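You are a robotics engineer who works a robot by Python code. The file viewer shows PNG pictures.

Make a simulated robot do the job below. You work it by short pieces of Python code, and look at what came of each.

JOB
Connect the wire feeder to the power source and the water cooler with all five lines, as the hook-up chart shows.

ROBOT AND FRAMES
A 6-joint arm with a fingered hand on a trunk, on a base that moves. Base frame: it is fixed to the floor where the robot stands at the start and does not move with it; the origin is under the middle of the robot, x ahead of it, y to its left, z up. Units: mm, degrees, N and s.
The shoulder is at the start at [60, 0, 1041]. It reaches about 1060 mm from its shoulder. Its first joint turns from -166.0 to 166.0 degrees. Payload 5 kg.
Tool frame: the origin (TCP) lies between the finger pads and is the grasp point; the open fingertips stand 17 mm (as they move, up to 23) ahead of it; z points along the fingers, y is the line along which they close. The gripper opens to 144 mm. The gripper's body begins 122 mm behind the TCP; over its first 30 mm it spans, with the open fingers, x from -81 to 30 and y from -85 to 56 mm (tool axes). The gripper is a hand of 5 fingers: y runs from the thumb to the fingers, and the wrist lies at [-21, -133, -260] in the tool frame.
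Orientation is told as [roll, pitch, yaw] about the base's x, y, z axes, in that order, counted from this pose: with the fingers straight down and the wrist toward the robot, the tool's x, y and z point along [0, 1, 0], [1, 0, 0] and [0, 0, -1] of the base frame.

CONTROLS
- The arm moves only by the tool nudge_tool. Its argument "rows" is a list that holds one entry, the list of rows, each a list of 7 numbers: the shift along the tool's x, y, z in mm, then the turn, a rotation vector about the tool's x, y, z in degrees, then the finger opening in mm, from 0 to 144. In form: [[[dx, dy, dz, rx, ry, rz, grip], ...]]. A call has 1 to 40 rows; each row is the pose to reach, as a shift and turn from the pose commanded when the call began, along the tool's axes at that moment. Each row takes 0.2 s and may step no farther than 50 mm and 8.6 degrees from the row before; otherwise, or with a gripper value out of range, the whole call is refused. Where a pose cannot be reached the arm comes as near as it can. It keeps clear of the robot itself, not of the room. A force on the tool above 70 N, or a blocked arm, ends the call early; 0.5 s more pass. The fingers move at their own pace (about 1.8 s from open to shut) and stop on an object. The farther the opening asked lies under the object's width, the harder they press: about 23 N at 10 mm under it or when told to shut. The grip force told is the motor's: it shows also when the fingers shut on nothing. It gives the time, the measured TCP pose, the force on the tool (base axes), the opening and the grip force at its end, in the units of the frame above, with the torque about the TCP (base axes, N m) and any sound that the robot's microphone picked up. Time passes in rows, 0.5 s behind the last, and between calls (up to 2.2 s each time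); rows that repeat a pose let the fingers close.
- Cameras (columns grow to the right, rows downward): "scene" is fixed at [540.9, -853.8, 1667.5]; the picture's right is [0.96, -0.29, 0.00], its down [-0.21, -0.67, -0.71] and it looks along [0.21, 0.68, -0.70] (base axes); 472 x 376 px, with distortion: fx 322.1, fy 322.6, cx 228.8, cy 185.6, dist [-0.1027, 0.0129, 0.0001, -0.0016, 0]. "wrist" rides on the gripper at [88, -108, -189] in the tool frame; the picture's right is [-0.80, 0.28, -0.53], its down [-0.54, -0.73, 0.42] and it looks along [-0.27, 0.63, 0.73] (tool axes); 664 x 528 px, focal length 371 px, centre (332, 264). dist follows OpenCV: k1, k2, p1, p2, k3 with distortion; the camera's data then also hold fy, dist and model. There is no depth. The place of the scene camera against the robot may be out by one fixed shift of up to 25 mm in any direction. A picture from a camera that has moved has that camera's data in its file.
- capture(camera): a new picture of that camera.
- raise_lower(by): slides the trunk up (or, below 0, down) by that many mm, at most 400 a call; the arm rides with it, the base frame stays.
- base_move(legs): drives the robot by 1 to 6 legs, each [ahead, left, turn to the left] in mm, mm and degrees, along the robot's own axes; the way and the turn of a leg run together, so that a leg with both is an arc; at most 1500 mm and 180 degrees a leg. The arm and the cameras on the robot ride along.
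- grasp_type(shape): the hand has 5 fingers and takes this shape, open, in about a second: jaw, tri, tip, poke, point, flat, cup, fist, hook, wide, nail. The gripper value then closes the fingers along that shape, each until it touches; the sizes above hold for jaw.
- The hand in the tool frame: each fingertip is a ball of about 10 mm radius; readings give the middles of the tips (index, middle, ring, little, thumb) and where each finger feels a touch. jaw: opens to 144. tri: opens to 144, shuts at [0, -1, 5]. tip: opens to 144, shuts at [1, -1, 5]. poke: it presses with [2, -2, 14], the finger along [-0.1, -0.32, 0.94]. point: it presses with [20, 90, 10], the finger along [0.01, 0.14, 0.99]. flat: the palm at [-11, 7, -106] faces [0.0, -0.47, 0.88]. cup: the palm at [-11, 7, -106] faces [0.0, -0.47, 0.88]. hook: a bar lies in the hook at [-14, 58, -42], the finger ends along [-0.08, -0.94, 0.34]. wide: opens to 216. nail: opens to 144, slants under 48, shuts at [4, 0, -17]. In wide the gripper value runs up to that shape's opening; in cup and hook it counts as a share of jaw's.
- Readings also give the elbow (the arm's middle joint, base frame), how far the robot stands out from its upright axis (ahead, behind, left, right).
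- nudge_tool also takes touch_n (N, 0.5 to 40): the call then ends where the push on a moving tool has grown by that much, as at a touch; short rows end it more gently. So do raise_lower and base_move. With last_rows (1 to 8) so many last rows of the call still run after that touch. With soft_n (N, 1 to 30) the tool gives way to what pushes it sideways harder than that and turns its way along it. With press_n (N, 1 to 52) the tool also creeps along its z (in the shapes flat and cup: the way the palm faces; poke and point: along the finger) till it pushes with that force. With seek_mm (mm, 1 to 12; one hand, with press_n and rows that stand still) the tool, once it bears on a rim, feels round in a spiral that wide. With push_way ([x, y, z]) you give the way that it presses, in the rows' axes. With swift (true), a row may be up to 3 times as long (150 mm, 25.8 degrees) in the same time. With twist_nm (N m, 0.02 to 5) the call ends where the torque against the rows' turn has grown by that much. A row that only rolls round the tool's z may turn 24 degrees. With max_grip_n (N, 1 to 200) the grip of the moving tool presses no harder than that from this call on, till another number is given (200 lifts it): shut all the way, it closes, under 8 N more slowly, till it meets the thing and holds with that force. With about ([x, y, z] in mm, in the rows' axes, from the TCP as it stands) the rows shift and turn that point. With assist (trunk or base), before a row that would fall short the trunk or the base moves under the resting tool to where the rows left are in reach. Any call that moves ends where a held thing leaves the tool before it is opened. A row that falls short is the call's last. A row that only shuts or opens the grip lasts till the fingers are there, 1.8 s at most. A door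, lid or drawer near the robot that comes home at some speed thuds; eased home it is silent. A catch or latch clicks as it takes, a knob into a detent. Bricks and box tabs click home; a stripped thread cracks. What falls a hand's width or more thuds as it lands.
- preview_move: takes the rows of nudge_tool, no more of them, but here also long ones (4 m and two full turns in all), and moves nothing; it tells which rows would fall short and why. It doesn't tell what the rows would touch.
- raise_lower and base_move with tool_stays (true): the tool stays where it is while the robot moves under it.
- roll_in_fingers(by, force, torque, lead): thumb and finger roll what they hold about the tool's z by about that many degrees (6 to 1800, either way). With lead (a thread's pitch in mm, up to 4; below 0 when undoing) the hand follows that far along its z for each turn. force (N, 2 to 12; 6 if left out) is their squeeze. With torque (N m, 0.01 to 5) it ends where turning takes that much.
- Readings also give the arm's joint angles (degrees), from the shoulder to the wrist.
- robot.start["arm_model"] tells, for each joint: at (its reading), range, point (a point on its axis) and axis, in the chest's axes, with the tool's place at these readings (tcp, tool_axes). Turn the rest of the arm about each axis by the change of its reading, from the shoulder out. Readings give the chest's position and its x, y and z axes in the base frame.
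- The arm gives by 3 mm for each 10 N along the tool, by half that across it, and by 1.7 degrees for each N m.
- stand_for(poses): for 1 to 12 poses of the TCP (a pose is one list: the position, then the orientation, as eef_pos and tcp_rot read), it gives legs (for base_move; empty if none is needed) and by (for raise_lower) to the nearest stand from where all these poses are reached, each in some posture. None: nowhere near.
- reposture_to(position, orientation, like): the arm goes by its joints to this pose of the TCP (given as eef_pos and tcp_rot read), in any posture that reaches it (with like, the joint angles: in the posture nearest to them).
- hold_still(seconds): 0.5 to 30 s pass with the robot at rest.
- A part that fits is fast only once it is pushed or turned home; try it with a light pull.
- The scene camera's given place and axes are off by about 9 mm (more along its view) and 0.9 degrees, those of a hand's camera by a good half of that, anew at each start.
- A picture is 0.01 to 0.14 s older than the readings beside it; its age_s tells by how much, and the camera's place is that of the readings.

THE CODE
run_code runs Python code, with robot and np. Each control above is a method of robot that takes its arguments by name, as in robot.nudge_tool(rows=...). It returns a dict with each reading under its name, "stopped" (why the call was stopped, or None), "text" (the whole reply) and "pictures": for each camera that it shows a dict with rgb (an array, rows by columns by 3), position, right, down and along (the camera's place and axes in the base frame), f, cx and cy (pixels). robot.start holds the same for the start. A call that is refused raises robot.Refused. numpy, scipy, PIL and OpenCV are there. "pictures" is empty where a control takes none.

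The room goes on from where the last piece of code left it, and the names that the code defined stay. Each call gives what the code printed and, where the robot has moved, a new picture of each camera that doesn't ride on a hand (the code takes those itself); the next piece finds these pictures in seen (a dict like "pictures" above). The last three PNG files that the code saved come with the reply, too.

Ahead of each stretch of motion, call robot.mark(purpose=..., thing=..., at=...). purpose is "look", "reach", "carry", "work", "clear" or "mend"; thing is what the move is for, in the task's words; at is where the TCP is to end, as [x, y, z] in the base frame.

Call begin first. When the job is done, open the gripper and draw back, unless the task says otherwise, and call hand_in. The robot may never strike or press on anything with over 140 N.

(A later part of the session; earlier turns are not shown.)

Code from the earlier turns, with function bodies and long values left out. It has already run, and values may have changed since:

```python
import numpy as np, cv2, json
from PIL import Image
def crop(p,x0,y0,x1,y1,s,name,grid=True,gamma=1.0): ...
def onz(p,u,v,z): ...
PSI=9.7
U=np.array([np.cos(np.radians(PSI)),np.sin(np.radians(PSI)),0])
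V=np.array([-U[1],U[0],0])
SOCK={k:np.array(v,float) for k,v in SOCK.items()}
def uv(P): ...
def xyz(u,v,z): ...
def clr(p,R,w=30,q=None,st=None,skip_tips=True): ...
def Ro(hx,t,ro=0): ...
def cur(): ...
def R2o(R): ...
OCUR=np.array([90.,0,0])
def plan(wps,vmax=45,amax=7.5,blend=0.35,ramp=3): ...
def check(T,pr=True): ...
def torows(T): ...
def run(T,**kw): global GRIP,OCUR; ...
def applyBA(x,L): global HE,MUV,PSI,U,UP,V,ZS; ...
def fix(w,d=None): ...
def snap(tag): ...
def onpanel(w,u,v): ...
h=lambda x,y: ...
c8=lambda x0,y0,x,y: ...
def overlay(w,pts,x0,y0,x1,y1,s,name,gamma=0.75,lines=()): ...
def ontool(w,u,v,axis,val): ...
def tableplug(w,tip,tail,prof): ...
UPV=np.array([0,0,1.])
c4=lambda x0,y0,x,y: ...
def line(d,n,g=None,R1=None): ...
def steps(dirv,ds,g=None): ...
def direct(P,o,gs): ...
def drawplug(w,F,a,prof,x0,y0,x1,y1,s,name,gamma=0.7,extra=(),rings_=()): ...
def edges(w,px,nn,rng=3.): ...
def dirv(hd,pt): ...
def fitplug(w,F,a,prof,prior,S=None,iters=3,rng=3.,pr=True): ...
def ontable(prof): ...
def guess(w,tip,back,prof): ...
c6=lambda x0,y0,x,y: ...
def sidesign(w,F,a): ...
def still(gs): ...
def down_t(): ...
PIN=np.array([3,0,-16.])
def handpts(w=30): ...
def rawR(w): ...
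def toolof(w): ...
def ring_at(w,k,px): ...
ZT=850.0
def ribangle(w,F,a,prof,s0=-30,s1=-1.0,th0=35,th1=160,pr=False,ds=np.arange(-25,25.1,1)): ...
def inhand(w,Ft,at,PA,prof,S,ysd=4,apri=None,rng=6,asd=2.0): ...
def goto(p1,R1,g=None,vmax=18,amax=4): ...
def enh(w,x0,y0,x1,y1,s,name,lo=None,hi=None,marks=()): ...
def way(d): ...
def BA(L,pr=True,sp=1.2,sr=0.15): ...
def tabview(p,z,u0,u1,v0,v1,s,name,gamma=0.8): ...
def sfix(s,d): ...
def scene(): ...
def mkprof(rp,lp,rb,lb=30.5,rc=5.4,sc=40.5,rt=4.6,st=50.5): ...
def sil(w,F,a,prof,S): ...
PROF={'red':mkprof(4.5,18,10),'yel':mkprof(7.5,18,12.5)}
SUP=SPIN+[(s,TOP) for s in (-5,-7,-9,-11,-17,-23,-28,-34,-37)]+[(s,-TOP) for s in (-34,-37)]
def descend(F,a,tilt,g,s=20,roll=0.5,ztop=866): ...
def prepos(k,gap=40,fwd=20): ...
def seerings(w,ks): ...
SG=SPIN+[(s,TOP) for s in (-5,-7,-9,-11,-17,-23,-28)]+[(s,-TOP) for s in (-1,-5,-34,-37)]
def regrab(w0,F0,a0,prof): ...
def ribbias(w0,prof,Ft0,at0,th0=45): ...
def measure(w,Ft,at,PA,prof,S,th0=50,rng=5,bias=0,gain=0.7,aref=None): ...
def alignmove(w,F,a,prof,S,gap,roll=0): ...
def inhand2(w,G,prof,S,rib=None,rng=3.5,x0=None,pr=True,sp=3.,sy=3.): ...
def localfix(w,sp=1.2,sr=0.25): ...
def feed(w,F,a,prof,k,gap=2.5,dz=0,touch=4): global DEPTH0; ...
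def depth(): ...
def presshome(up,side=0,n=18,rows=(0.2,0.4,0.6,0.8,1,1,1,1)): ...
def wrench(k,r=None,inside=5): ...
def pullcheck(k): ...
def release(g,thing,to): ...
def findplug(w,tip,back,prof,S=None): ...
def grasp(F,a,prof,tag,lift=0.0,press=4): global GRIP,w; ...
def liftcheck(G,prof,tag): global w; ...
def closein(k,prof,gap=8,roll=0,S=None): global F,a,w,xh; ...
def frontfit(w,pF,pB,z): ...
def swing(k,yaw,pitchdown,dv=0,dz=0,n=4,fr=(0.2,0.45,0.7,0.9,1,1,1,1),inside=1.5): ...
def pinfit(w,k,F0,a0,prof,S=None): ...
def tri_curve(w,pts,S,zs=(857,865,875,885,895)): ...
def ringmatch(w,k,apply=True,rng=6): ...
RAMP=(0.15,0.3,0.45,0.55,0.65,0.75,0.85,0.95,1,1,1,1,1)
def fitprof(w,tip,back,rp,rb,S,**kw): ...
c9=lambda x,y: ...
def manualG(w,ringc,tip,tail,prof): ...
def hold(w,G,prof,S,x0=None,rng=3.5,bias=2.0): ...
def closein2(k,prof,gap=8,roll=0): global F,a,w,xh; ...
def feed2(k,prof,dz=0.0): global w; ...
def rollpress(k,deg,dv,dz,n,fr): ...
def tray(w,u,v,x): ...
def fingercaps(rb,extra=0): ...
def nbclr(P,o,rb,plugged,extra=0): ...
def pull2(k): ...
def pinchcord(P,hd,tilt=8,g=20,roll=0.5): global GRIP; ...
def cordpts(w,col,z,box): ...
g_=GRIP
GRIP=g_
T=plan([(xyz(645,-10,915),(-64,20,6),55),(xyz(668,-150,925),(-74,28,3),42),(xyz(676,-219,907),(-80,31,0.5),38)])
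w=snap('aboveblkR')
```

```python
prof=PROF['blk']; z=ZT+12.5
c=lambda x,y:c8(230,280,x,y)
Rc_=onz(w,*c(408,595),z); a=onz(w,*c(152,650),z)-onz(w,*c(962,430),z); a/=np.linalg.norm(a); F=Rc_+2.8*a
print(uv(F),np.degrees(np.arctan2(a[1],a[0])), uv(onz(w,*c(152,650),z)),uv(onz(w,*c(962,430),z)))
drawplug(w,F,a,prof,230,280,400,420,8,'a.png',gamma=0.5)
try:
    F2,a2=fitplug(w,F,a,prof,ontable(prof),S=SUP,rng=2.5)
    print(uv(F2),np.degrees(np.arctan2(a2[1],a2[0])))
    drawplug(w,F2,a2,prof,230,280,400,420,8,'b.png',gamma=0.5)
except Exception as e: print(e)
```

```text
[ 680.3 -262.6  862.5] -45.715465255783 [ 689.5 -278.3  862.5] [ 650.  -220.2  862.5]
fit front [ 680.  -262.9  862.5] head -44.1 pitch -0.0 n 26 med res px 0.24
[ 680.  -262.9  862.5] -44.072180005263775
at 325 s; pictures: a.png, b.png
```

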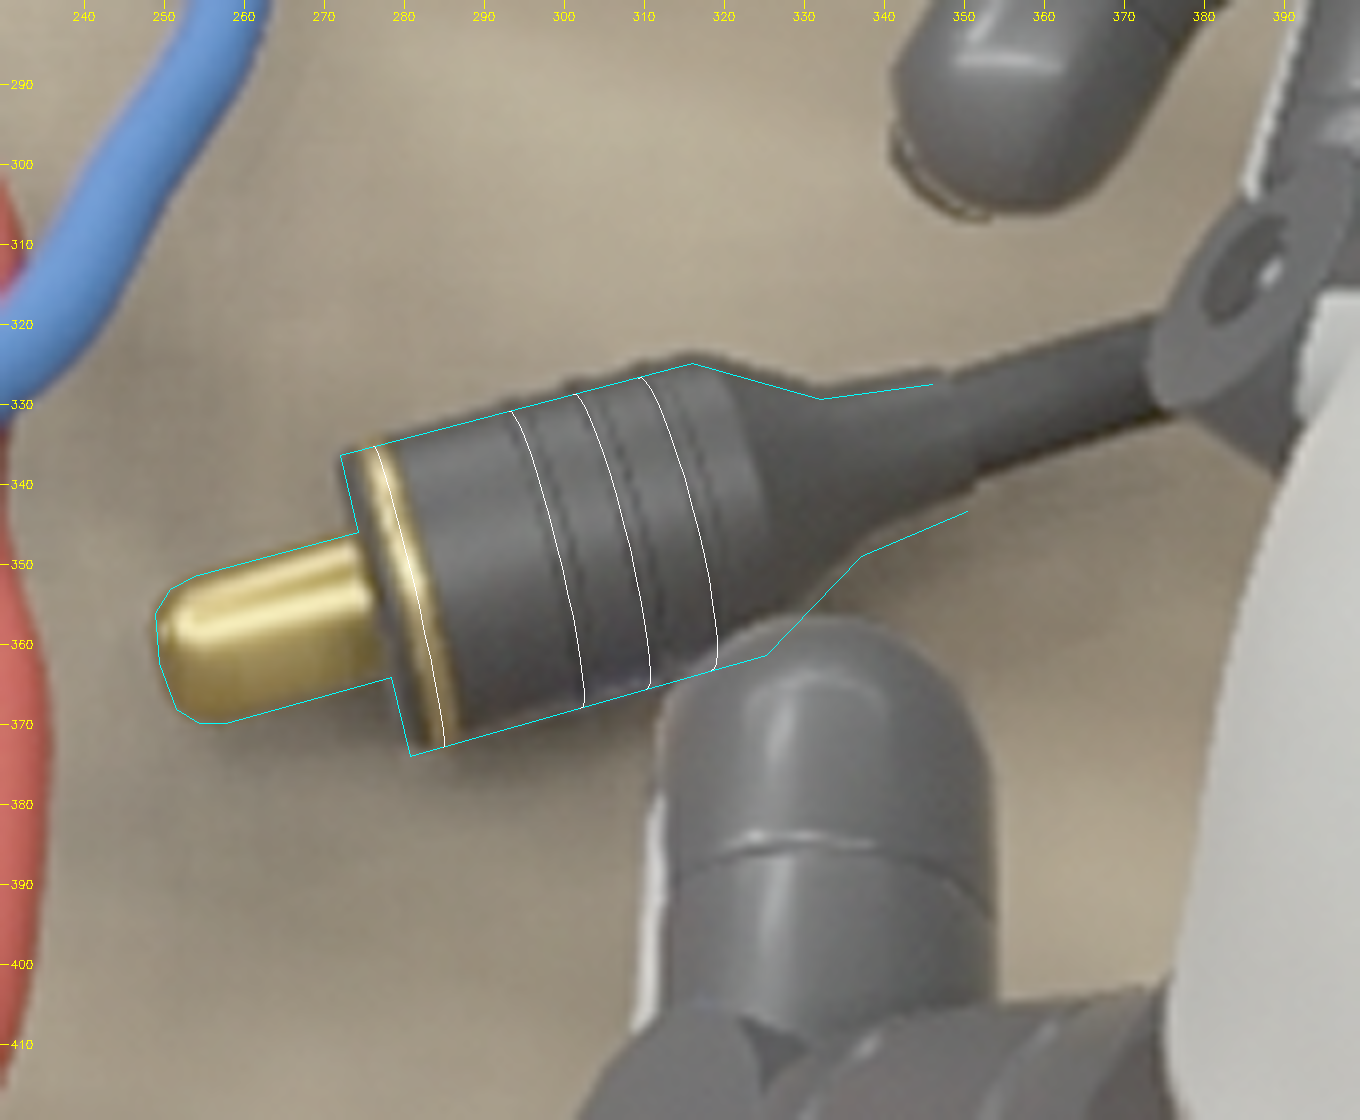

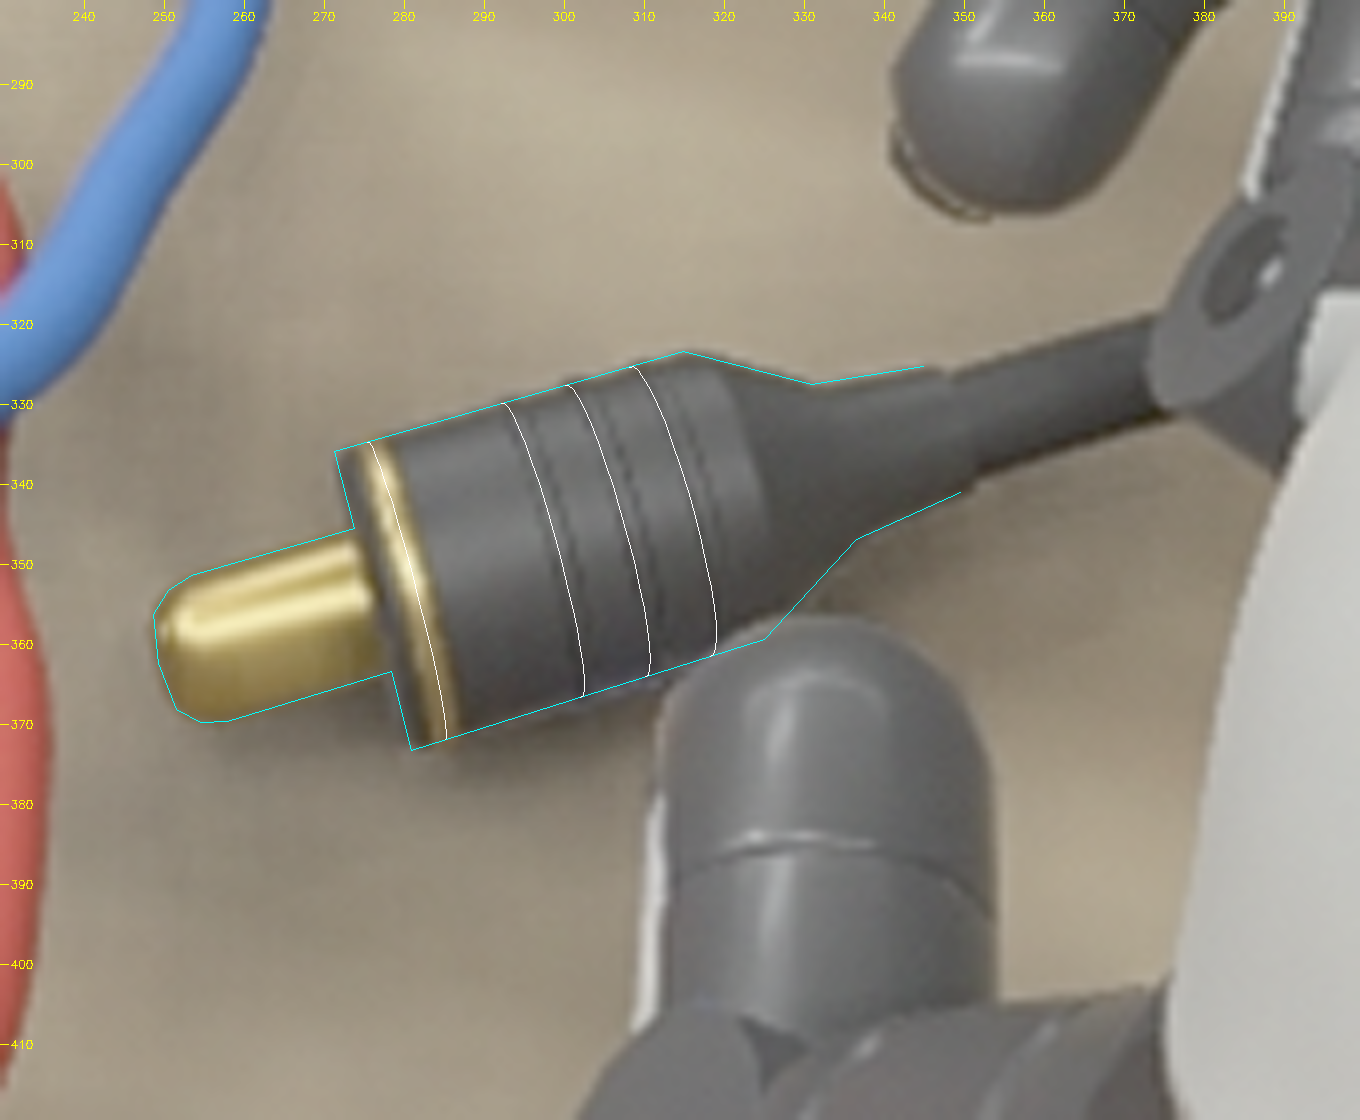

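```python
F,a=(F+F2)/2,(a+2*a2)/np.linalg.norm(a+2*a2)
def cordpts(w,col,z,box):
    hsv=cv2.cvtColor(w['rgb'],cv2.COLOR_RGB2HSV); H_,S_,V_=[hsv[...,i].astype(int) for i in range(3)]
    m={'yel':(H_>20)&(H_<34)&(S_>150)&(V_>70),'grn':(H_>50)&(H_<85)&(S_>90)&(V_>40),'red':((H_<6)|(H_>172))&(S_>110)&(V_>60),'blu':(H_>100)&(H_<118)&(S_>120)&(V_>70)}[col]
    yy,xx=np.nonzero(m); Rn=np.stack([w['right'],w['down'],w['along']],1); D=np.c_[(xx-w['cx'])/w['f'],(yy-w['cy'])/w['f'],np.ones(len(xx))]@Rn.T
    t=(z-w['position'][2])/D[:,2]; P=w['position']+D*t[:,None]; Q=np.c_[P@U,P@V]; ok=(t>0)&(Q[:,0]>box[0])&(Q[:,0]<box[1])&(Q[:,1]>box[2])&(Q[:,1]<box[3]); return Q[ok]
def cordclr(P,o,half,Q,z):
    R=Ro(*o); C=fingercaps(half); X=P+(np.array([c[0] for c in C])-PIN)@R.T; rad=np.array([c[1] for c in C])
    QQ=np.outer(Q[:,0],U)+np.outer(Q[:,1],V)+[0,0,z]; d=np.linalg.norm(X[:,None]-QQ[None],axis=2).min(1)-rad; i=d.argmin(); return round(float(d[i]),1),C[i][2],uv(X[i])
HD=np.degrees(np.arctan2(a[1],a[0])); P=F-22*a; P[2]=861
for z in (858,866):
  for col in ('blu','red'):
    Q=cordpts(w,col,z,(560,800,-400,-150))[::5]
    for hd,ro in ((HD,0.5),(HD,5),(HD,-5)):
        print(z,col,ro,cordclr(P,(hd,31,ro),19,Q,z))
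print(clr(P-Ro(HD,31,0.5)@PIN,Ro(HD,31,0.5),38))
```

```text
858 blu 0.5 (20.9, 'index1.0', array([ 629.1, -267.1,  871.1]))
858 blu 5 (19.3, 'index1.0', array([ 628.6, -267.5,  867.6]))
858 blu -5 (23.4, 'index1.0', array([ 630.1, -266.4,  875.3]))
858 red 0.5 (37.4, 'index0.5', array([ 638. , -263.6,  866.4]))
858 red 5 (36.9, 'index0.5', array([ 637.7, -263.8,  863.6]))
858 red -5 (38.2, 'index0.3', array([ 641.4, -262.1,  867.9]))
866 blu 0.5 (15.6, 'index1.0', array([ 629.1, -267.1,  871.1]))
866 blu 5 (14.9, 'index1.0', array([ 628.6, -267.5,  867.6]))
866 blu -5 (17.3, 'index1.0', array([ 630.1, -266.4,  875.3]))
866 red 0.5 (36.0, 'index0.5', array([ 638. , -263.6,  866.4]))
866 red 5 (36.0, 'index0.5', array([ 637.7, -263.8,  863.6]))
866 red -5 (36.1, 'index0.3', array([ 641.4, -262.1,  867.9]))
(5.0, 'table', 9)
at 325 s; pictures: none, as the robot has not moved
```

```python
def descend2(F,a,tilt,g,s=20,roll=0.5,ztop=866,mid=20):
    HD=np.degrees(np.arctan2(a[1],a[0])); HD+=360*round((OCUR[0]-HD)/360)
    pt,Rt=toolof(w); pc,Rc=cur(); off=(pc+Rc@PIN)-(pt+Rt@PIN)
    P=F-s*a+off; P[2]=ztop; o=(HD,tilt,roll)
    T=plan([(P+UPV*mid,o,g),(P,o,g)],vmax=14,amax=7,ramp=2); check(T)
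    robot.mark(purpose="reach",thing=THING,at=[float(x) for x in T[-1][0]-UPV*5])
    run(T); r=run(steps(-UPV,np.arange(1,10)*1.4),touch_n=3); return r
THING="black line, free plug"
r=descend2(F,a,31,38,s=22)
w=snap('downblkR'); crop(w,265,280,405,380,9,'a.png',gamma=0.5)
```

```text
rows 8 maxstep 8 err 0.0 q5min 116 clear (10.0, 'table', 9) qend [-26.   6. 111. -75. 116. 140.]
{'stopped': None, 'eef_pos': [704.1, -126.6, 850.3], 'tcp_rot': [31.2, 0.7, -134.8], 'ft_force': [0.4, 0.0, 0.9], 'moment': [0.06, 0.03, -0.03], 'grip_width': 36.2, 'grasp_force': 0.0, 'joint angles': [-26.8, 5.4, 0.0, 110.8, -74.5, 116.1, 140.6]}
   extra {"joints allow a turn about the tool's z of": [50.0, -100.0]}
   pinch uv [ 667.7 -243.   865.5] o [-44.8  31.2   0.7] aim [ 668.  -244.9  866. ] [-44.6  31.    0.5]
{'stopped': "stopped in row 6: the force on the tool changed by as much as was asked; the commanded pose now lies on the row's line, as far along as the tool got", 'eef_pos': [704.2, -127.4, 846.1], 'tcp_rot': [31.0, 0.7, -134.7], 'ft_force': [-0.2, -0.2, 1.7], 'moment': [0.07, 0.05, -0.01], 'grip_width': 37.7, 'grasp_force': 0.2, 'joint angles': [-26.6, 5.7, 0.0, 110.9, -74.0, 115.6, 140.9]}
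   extra {"joints allow a turn about the tool's z of": [50.0, -100.0], 'stopped in row 6': "the force on the tool changed by as much as was asked; the commanded pose now lies on the row's line, as far along as the tool got"}
   pinch uv [ 667.7 -243.9  861.4] o [-44.7  31.    0.7] aim [ 667.7 -243.   852.9] [-44.8  31.2   0.7]
at 329 s; pictures: scene, a.png
```

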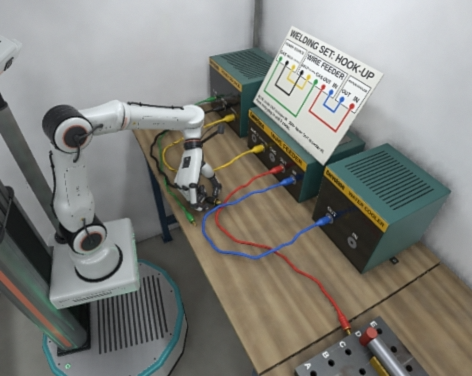

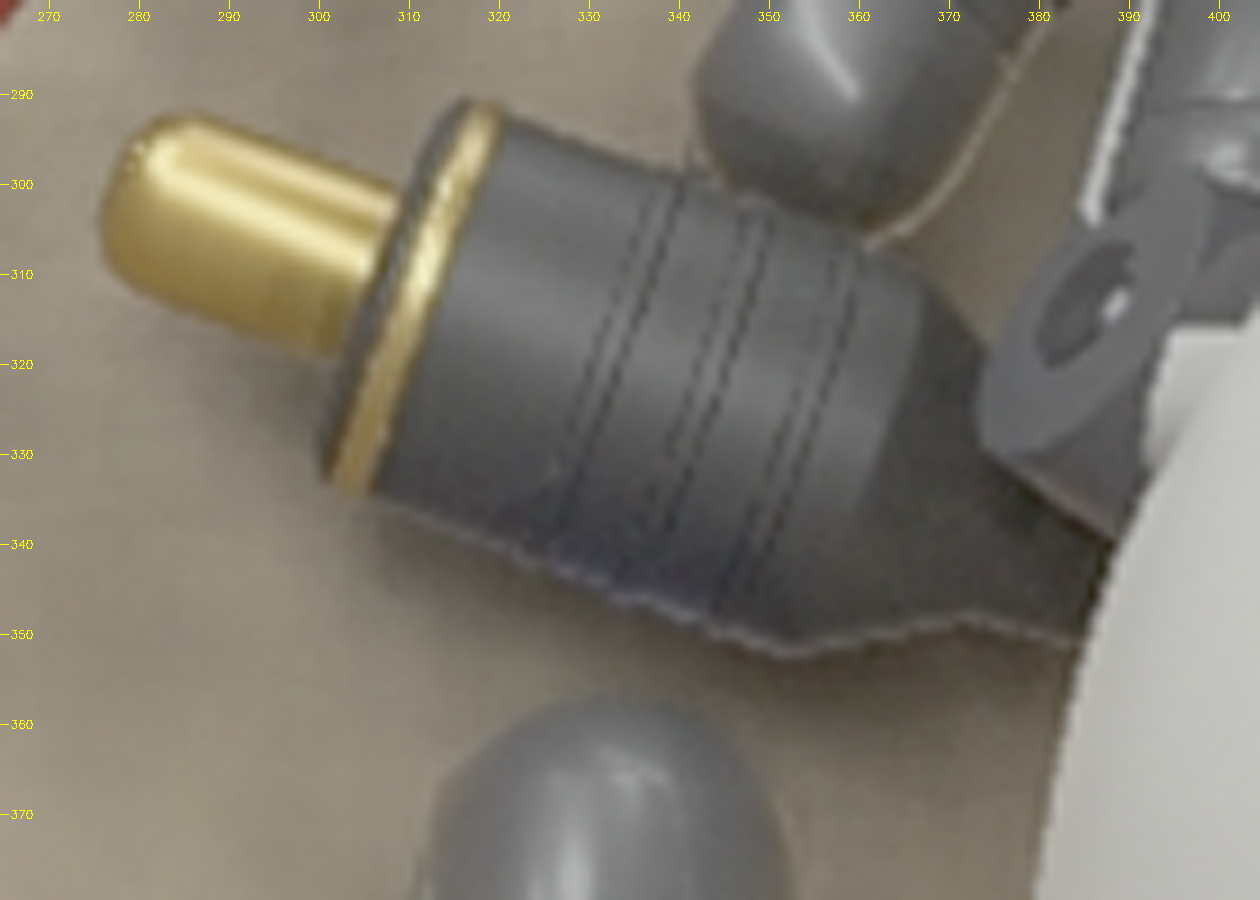

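```python
r=run(steps(UPV,[1.3],g=34)+steps(UPV,[1.3,1.3],g=0),max_grip_n=10); print(r['fingertips'])
w=snap('gripblkR'); crop(w,265,280,405,380,9,'a.png',gamma=0.5)
```

```text
{'stopped': None, 'eef_pos': [704.1, -126.8, 847.5], 'tcp_rot': [31.1, 0.8, -134.6], 'ft_force': [-0.6, -1.6, -1.4], 'moment': [0.05, -0.03, 0.02], 'grip_width': 21.9, 'grasp_force': 10.4, 'joint angles': [-26.6, 5.6, 0.0, 110.9, -74.1, 115.5, 140.9]}
   extra {'mean force': [0.09, -0.44, 0.09], 'touch': [[2.8, 14.0, -16.1], None, None, None, [3.7, -12.1, -18.4]], "joints allow a turn about the tool's z of": [50.0, -100.0]}
   pinch uv [ 667.7 -243.3  862.7] o [-44.6  31.1   0.8] aim [ 667.7 -243.9  862.7] [-44.7  31.    0.7]
[[2.5, 22.0, -15.1], [-12.7, -6.4, -77.9], [-34.7, -9.2, -88.8], [-51.6, -9.2, -95.8], [2.3, -19.6, -18.1]]
at 331 s; pictures: scene, a.png
```

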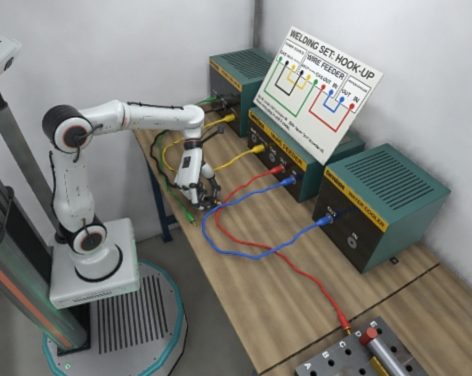

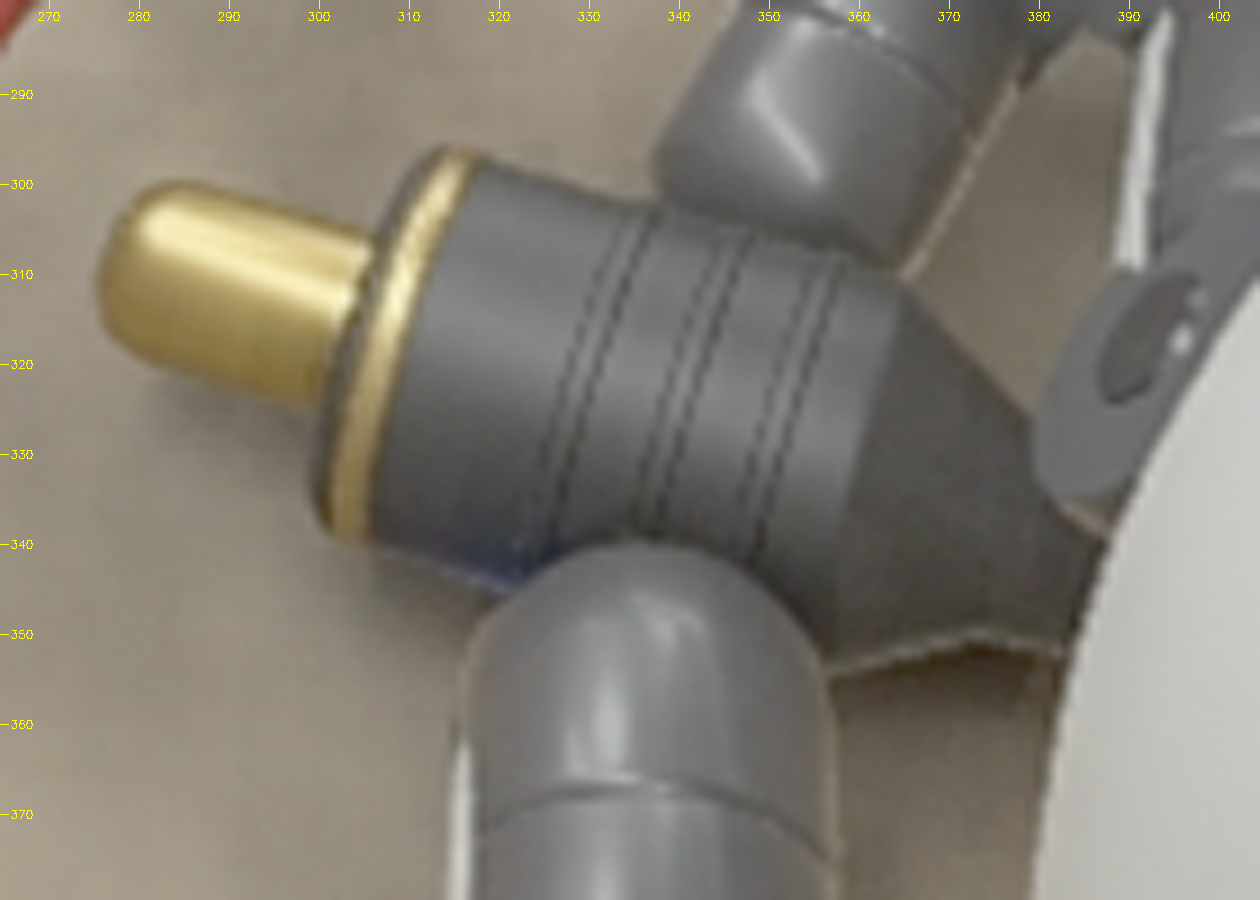

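```python
G=manualG(w,c9(402,347),c9(98,268),c9(1085,570),prof)
robot.mark(purpose="carry",thing="black line to feeder WELD",at=[float(x) for x in SOCK['fWELD']-U*22])
liftcheck(G,prof,'blkR')
```

```text
fit front [ 680.1 -263.5  862.5] head -45.7 pitch -0.0 n 18 med res px 0.22
tool F [23.4  1.5 -3.5] PA [  2.9   1.1 -15.8] [0.856, 0.017, 0.516] pinch at s -24.0
[0.19, 0.21, 0.25, 0.3, 0.37, 0.44, 0.54, 0.67, 0.76, 0.77, 0.66, 0.52, 0.39, 0.35, 0.34, 0.29, 0.23]
rib (1.0, np.float64(0.78))
{'stopped': None, 'eef_pos': [702.9, -127.4, 863.8], 'tcp_rot': [31.1, 0.8, -134.7], 'ft_force': [-0.2, -0.1, -1.0], 'moment': [-0.02, -0.03, 0.01], 'grip_width': 20.2, 'grasp_force': 23.0, 'joint angles': [-26.6, 4.6, 0.0, 109.6, -75.8, 118.2, 138.1]}
   extra {'touch': [[4.0, 13.3, -15.4], None, None, None, [3.1, -11.0, -18.3]], "joints allow a turn about the tool's z of": [50.0, -100.0]}
   pinch uv [ 666.4 -243.7  879. ] o [-44.7  31.1   0.8] aim [ 667.7 -243.3  879.7] [-44.6  31.1   0.8]
in hand: axial,lat,out,yaw,pitch [-0.5 -0.1  0.6  0.1 -0.1] | head -45.8 pitch -0.0 res 0.31
at 332 s; pictures: scene, a.png, b.png
```

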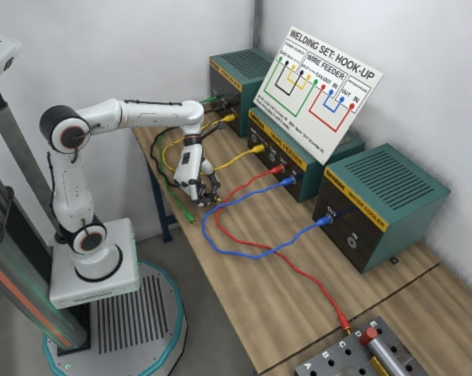

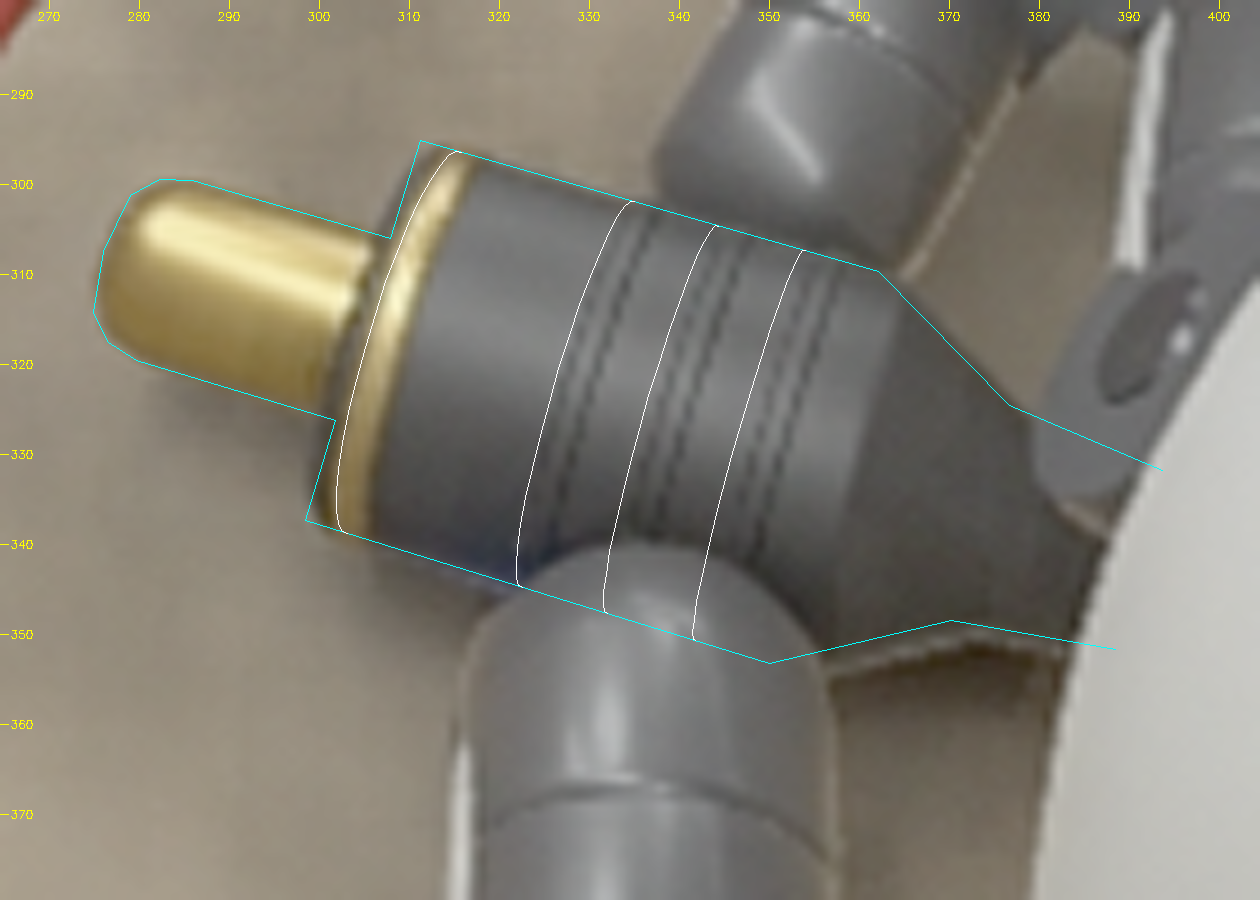

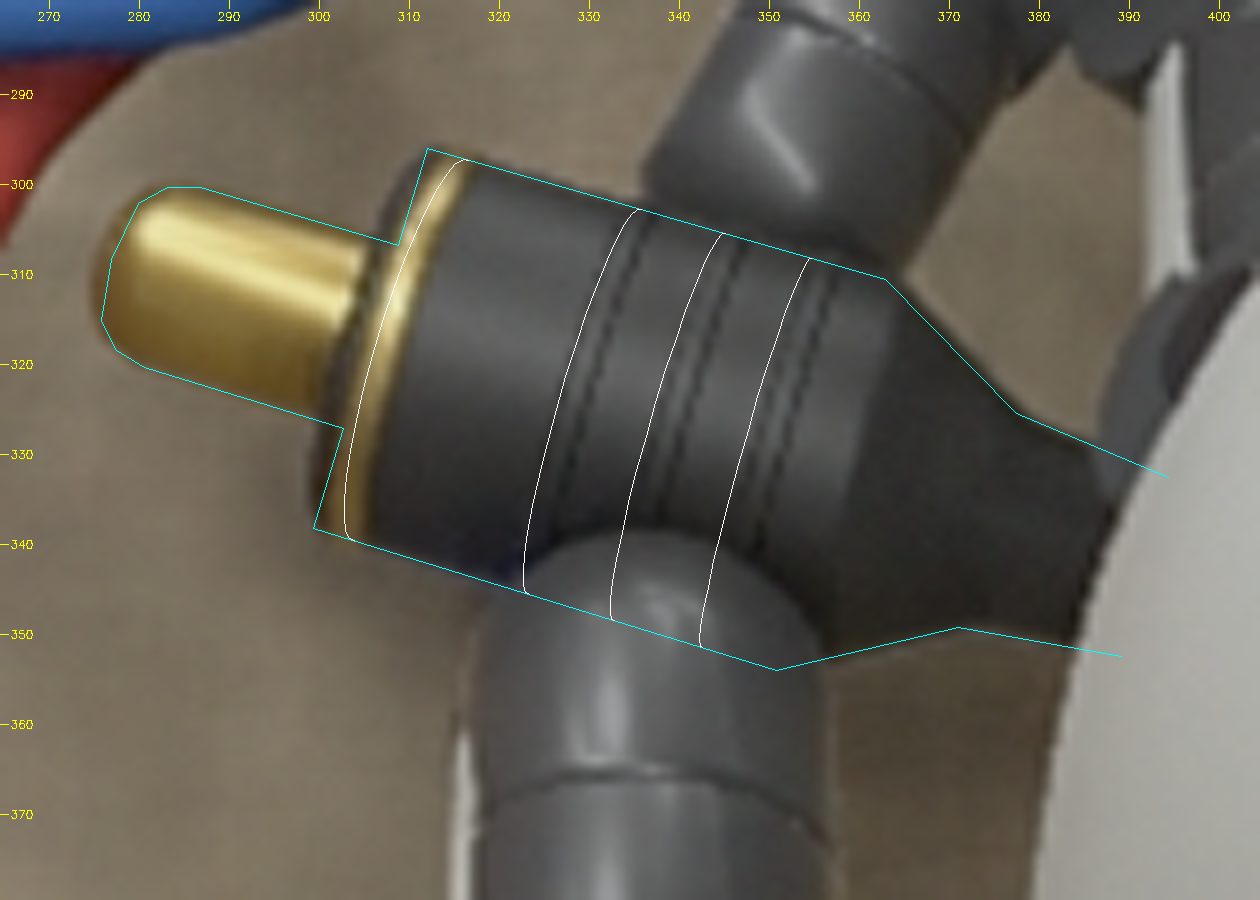

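```python
k='fWELD'
T=plan([(xyz(685,-205,928),(-32,31,0),0),(xyz(765,-92,936),(4,31,-2),0),(prepos(k,fwd=23),(11.1,31,-3),0)],vmax=36,amax=6)
ms,E,cm=check(T)
assert E<1 and cm[0]>8
r=run(T)
w=snap('pre'+k); seerings(w,['fWELD','fGAS']); localfix(w); F,a,xh=hold(w,G,prof,SG)
Image.fromarray(w['rgb']).save('w.png'); drawplug(w,F,a,prof,200,240,400,390,7,'b.png',gamma=0.5,rings_=[SOCK[k]])
```

```text
rows 13 maxstep 5 err 0.0 q5min 88 clear (30.0, 'table', 9) qend [-39.  12.  96. -78.  88. 117.]
{'stopped': None, 'eef_pos': [856.0, 77.7, 906.6], 'tcp_rot': [31.0, -3.0, -78.7], 'ft_force': [0.1, -0.5, -1.1], 'moment': [0.01, -0.05, 0.01], 'grip_width': 19.9, 'grasp_force': 23.1, 'joint angles': [-38.7, 11.5, 0.0, 96.3, -77.5, 88.3, 117.0]}
   extra {'touch': [[4.4, 13.4, -15.5], None, None, None, [2.8, -10.8, -18.2]], "joints allow a turn about the tool's z of": [110.0, -90.0]}
   pinch uv [850.7 -72.3 921.8] o [11.3 31.  -3. ] aim [849.1 -75.3 922.3] [11.1 31.  -3. ]
  fWELD [218.7 287.3] [930.1 -77.9 919.7] R 17.47 rms 0.07 n 72
  fGAS [297.6 173. ] [ 930.1 -210.6  920. ] R 17.44 rms 0.12 n 72
picture pose fix [1.14, 0.14, -0.19, 0.21, -0.09, 0.05] cost 3.5
rib 3.0 0.76
in hand: axial,lat,out,yaw,pitch [-0.1 -0.1  0.4  0.3  1. ] | head 10.1 pitch 1.1 res 0.43
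at 335 s; pictures: scene, w.png, b.png
```

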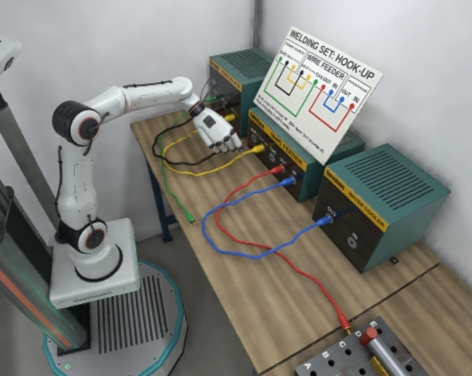

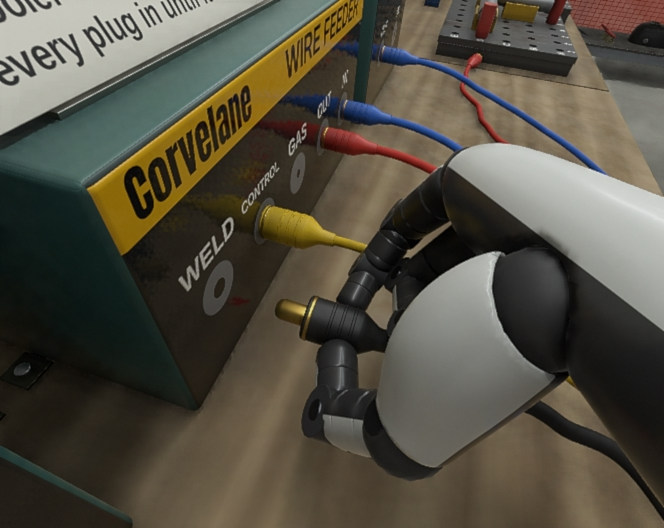

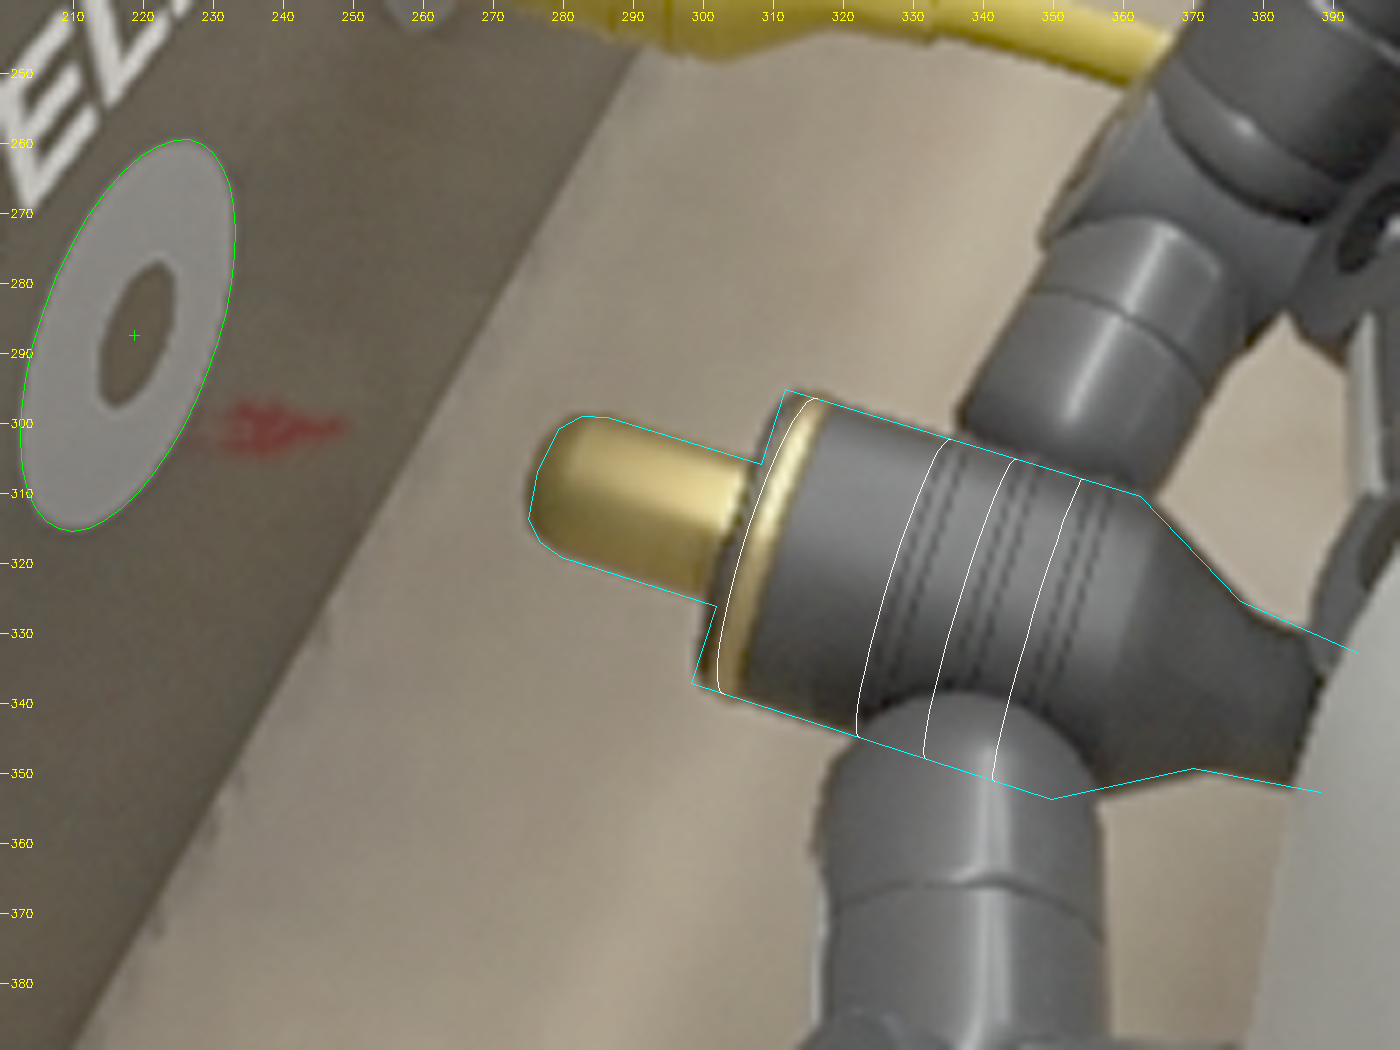

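```python
closein2(k,prof,roll=0); print(nbclr(SOCK[k]-U*23,OCUR,12.5,{'fCTRL':'yel'}))
```

```text
tip now rel socket (u,v,z) [-37.6   1.2  -0.6] turn 1.1
rows 3 maxstep 3 err 0.0 q5min 89 clear (39.0, 'PS', 20) qend [-37.  16.  89. -77.  89. 113.]
final clearance (11.0, 'PS', 20)
{'stopped': None, 'eef_pos': [884.7, 80.0, 907.3], 'tcp_rot': [29.7, -3.0, -78.8], 'ft_force': [-0.7, -0.3, -1.0], 'moment': [0.01, -0.04, -0.01], 'grip_width': 19.9, 'grasp_force': 23.3, 'joint angles': [-36.9, 16.1, 0.0, 89.9, -76.8, 89.0, 113.3]}
   extra {'touch': [[4.5, 14.8, -15.6], None, None, None, [4.0, -11.5, -18.3]], "joints allow a turn about the tool's z of": [120.0, -90.0]}
   pinch uv [879.7 -75.  922.7] o [11.2 29.7 -3. ] aim [880.3 -73.5 923.1] [11.3 29.9 -3. ]
ring match score 0.070 shift u 0.25 v 0.75
rib 3.0 0.74
in hand: axial,lat,out,yaw,pitch [-0.1 -0.   0.3  0.2  0.8] | head 10.0 pitch -0.4 res 0.51
tip rel socket [-8.7  0.4 -1.2]
{'fCTRL': (6.5, 'index1.3')}
at 336 s; pictures: scene, b.png
```

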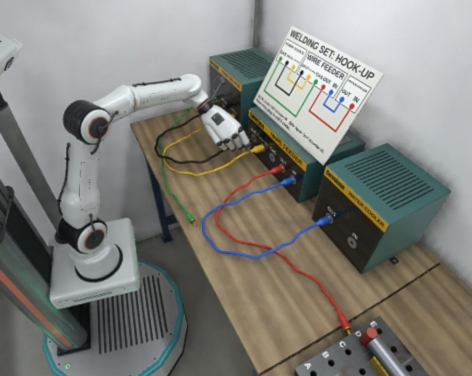

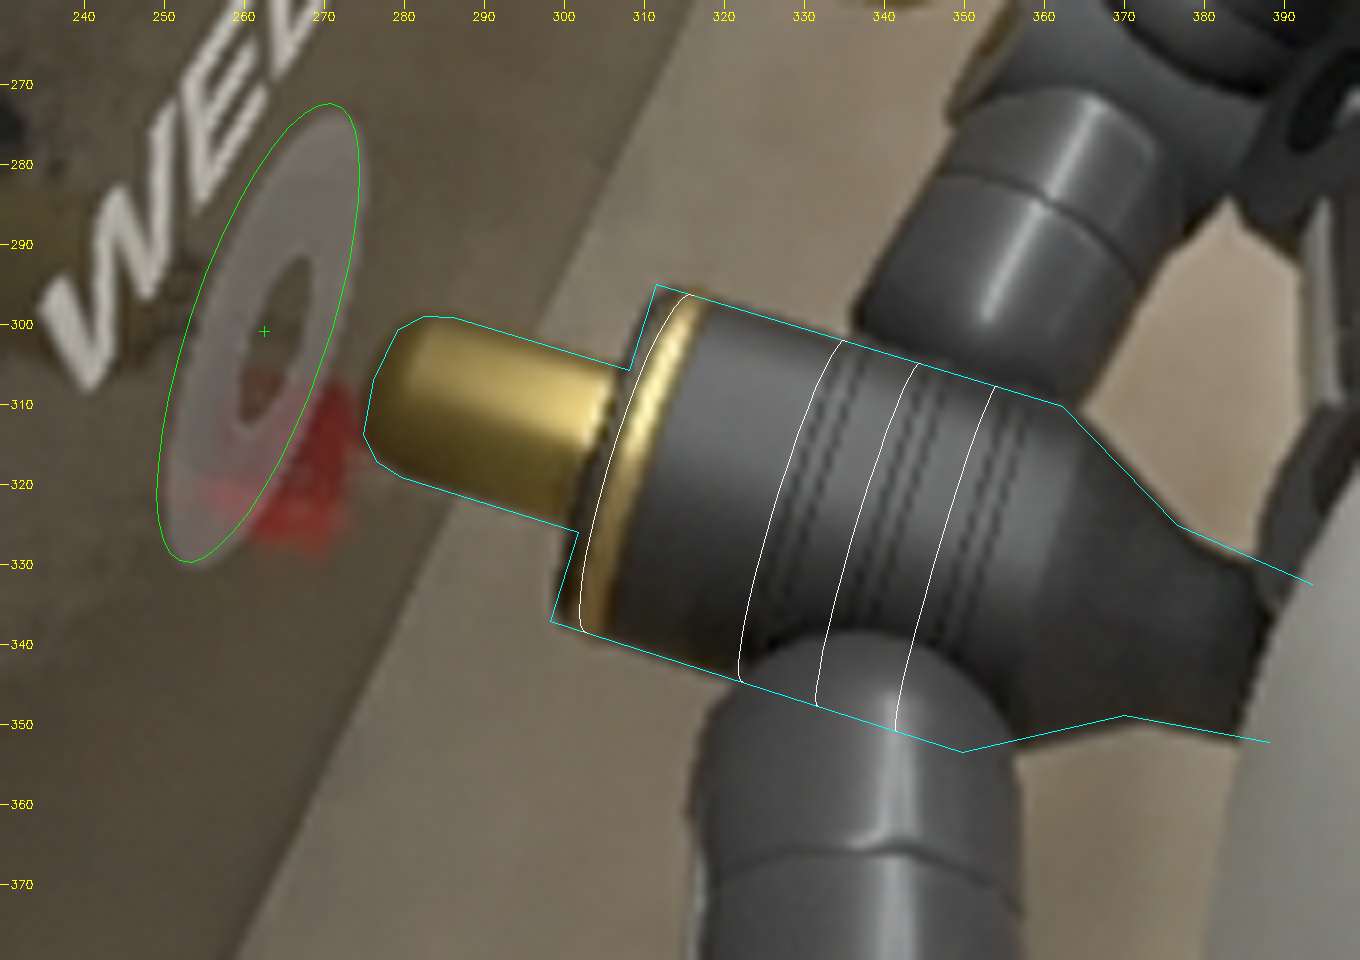

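```python
robot.mark(purpose="work",thing="push black plug into feeder WELD",at=[float(x) for x in cur()[0]+U*27])
r=feed2(k,prof)
```

```text
reading - picture [ 0.1 -1.2  0.8]
tip now rel socket (u,v,z) [-8.7  0.4 -0.8] turn 0.4
{'stopped': "stopped in row 9: the force on the tool changed by as much as was asked; the commanded pose now lies on the row's line, as far along as the tool got", 'eef_pos': [899.6, 82.8, 908.0], 'tcp_rot': [29.8, -3.1, -78.5], 'ft_force': [-0.3, 2.4, -0.9], 'moment': [-0.02, -0.01, 0.07], 'grip_width': 19.8, 'grasp_force': 23.1, 'joint angles': [-36.2, 18.1, 0.0, 87.0, -76.7, 88.9, 112.1]}
   extra {'touch': [[3.3, 14.0, -15.3], None, None, None, [3.9, -11.8, -18.0]], "joints allow a turn about the tool's z of": [120.0, -90.0], 'stopped in row 9': "the force on the tool changed by as much as was asked; the commanded pose now lies on the row's line, as far along as the tool got"}
   pinch uv [894.9 -74.9 923.4] o [11.5 29.8 -3.1] aim [906.9 -75.5 923.1] [11.2 30.1 -3. ]
depth 6.4
F uvz [ 0.1  2.4 -0.9] M about hole uvz (N mm) [ 13. -39. -14.]
at 339 s; pictures: scene, a.png
```

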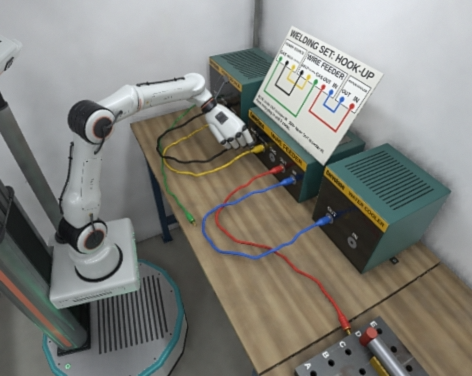

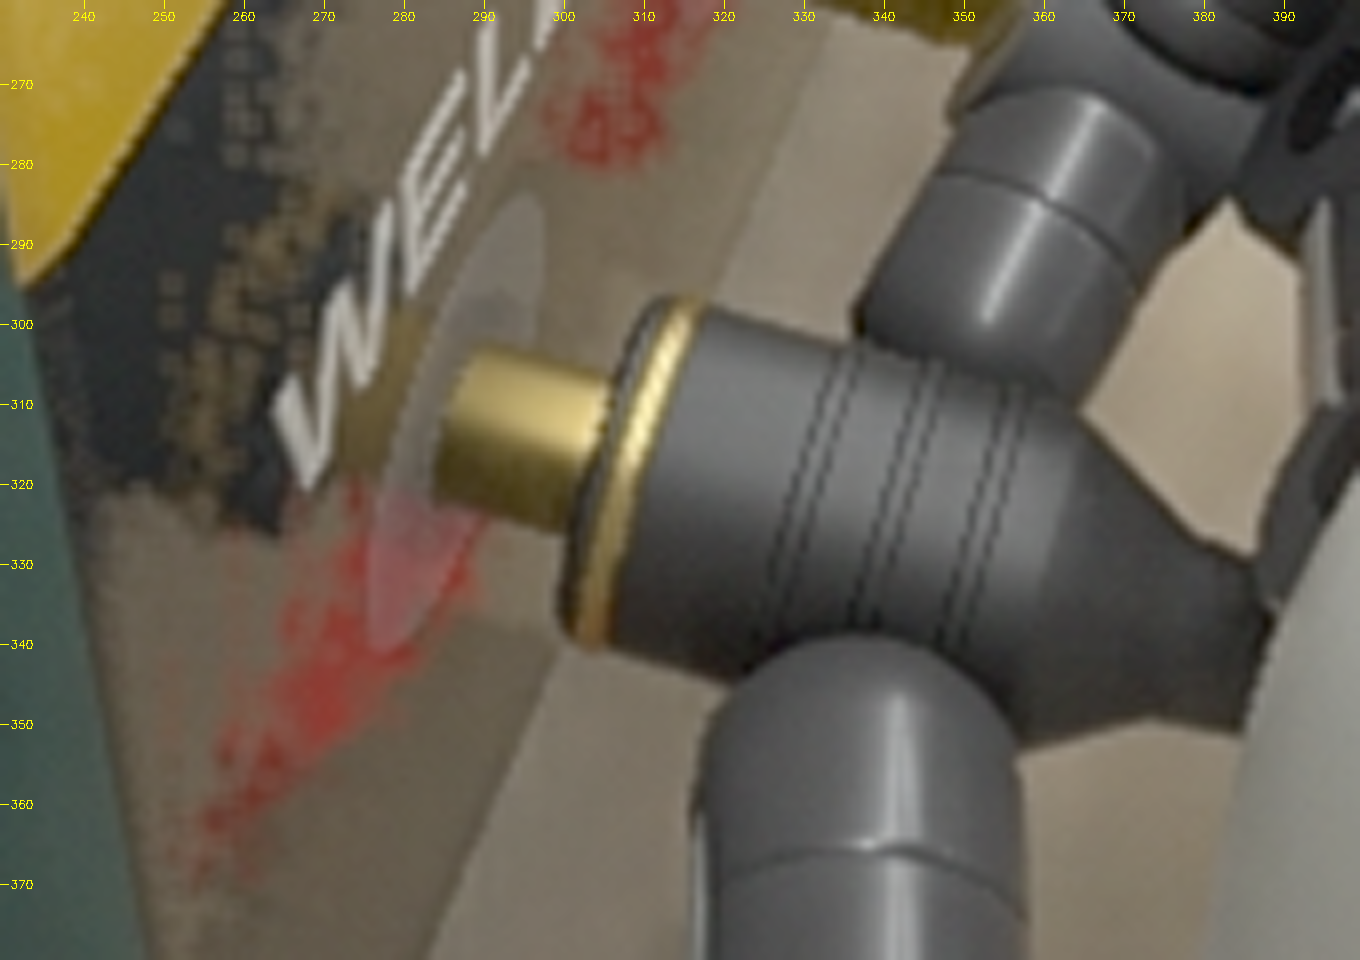

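```python
r=presshome(2.5,0.8,n=22,rows=RAMP[:12]); wrench(k)
w=snap('home'+k); crop(w,230,260,400,380,8,'a.png',gamma=0.6)
```

```text
{'stopped': None, 'eef_pos': [909.7, 84.9, 910.5], 'tcp_rot': [30.2, -3.0, -78.9], 'ft_force': [-18.0, -1.1, -2.7], 'moment': [0.08, -0.31, -0.12], 'grip_width': 21.1, 'grasp_force': 23.4, 'joint angles': [-35.8, 19.8, 0.0, 84.4, -76.8, 89.3, 111.5]}
   extra {'mean force': [-18.35, -2.3, -3.48], 'touch': [[2.1, 13.3, -16.8], None, None, None, [0.2, -11.6, -19.6]], "joints allow a turn about the tool's z of": [120.0, -90.0]}
moved [10.3  0.3  2.5] force uvz [-17.9   2.1  -2.7] depth 16.7 heard None
F uvz [-17.9   2.1  -2.7] M about hole uvz (N mm) [  49. -174. -170.]
at 342 s; pictures: scene, a.png
```

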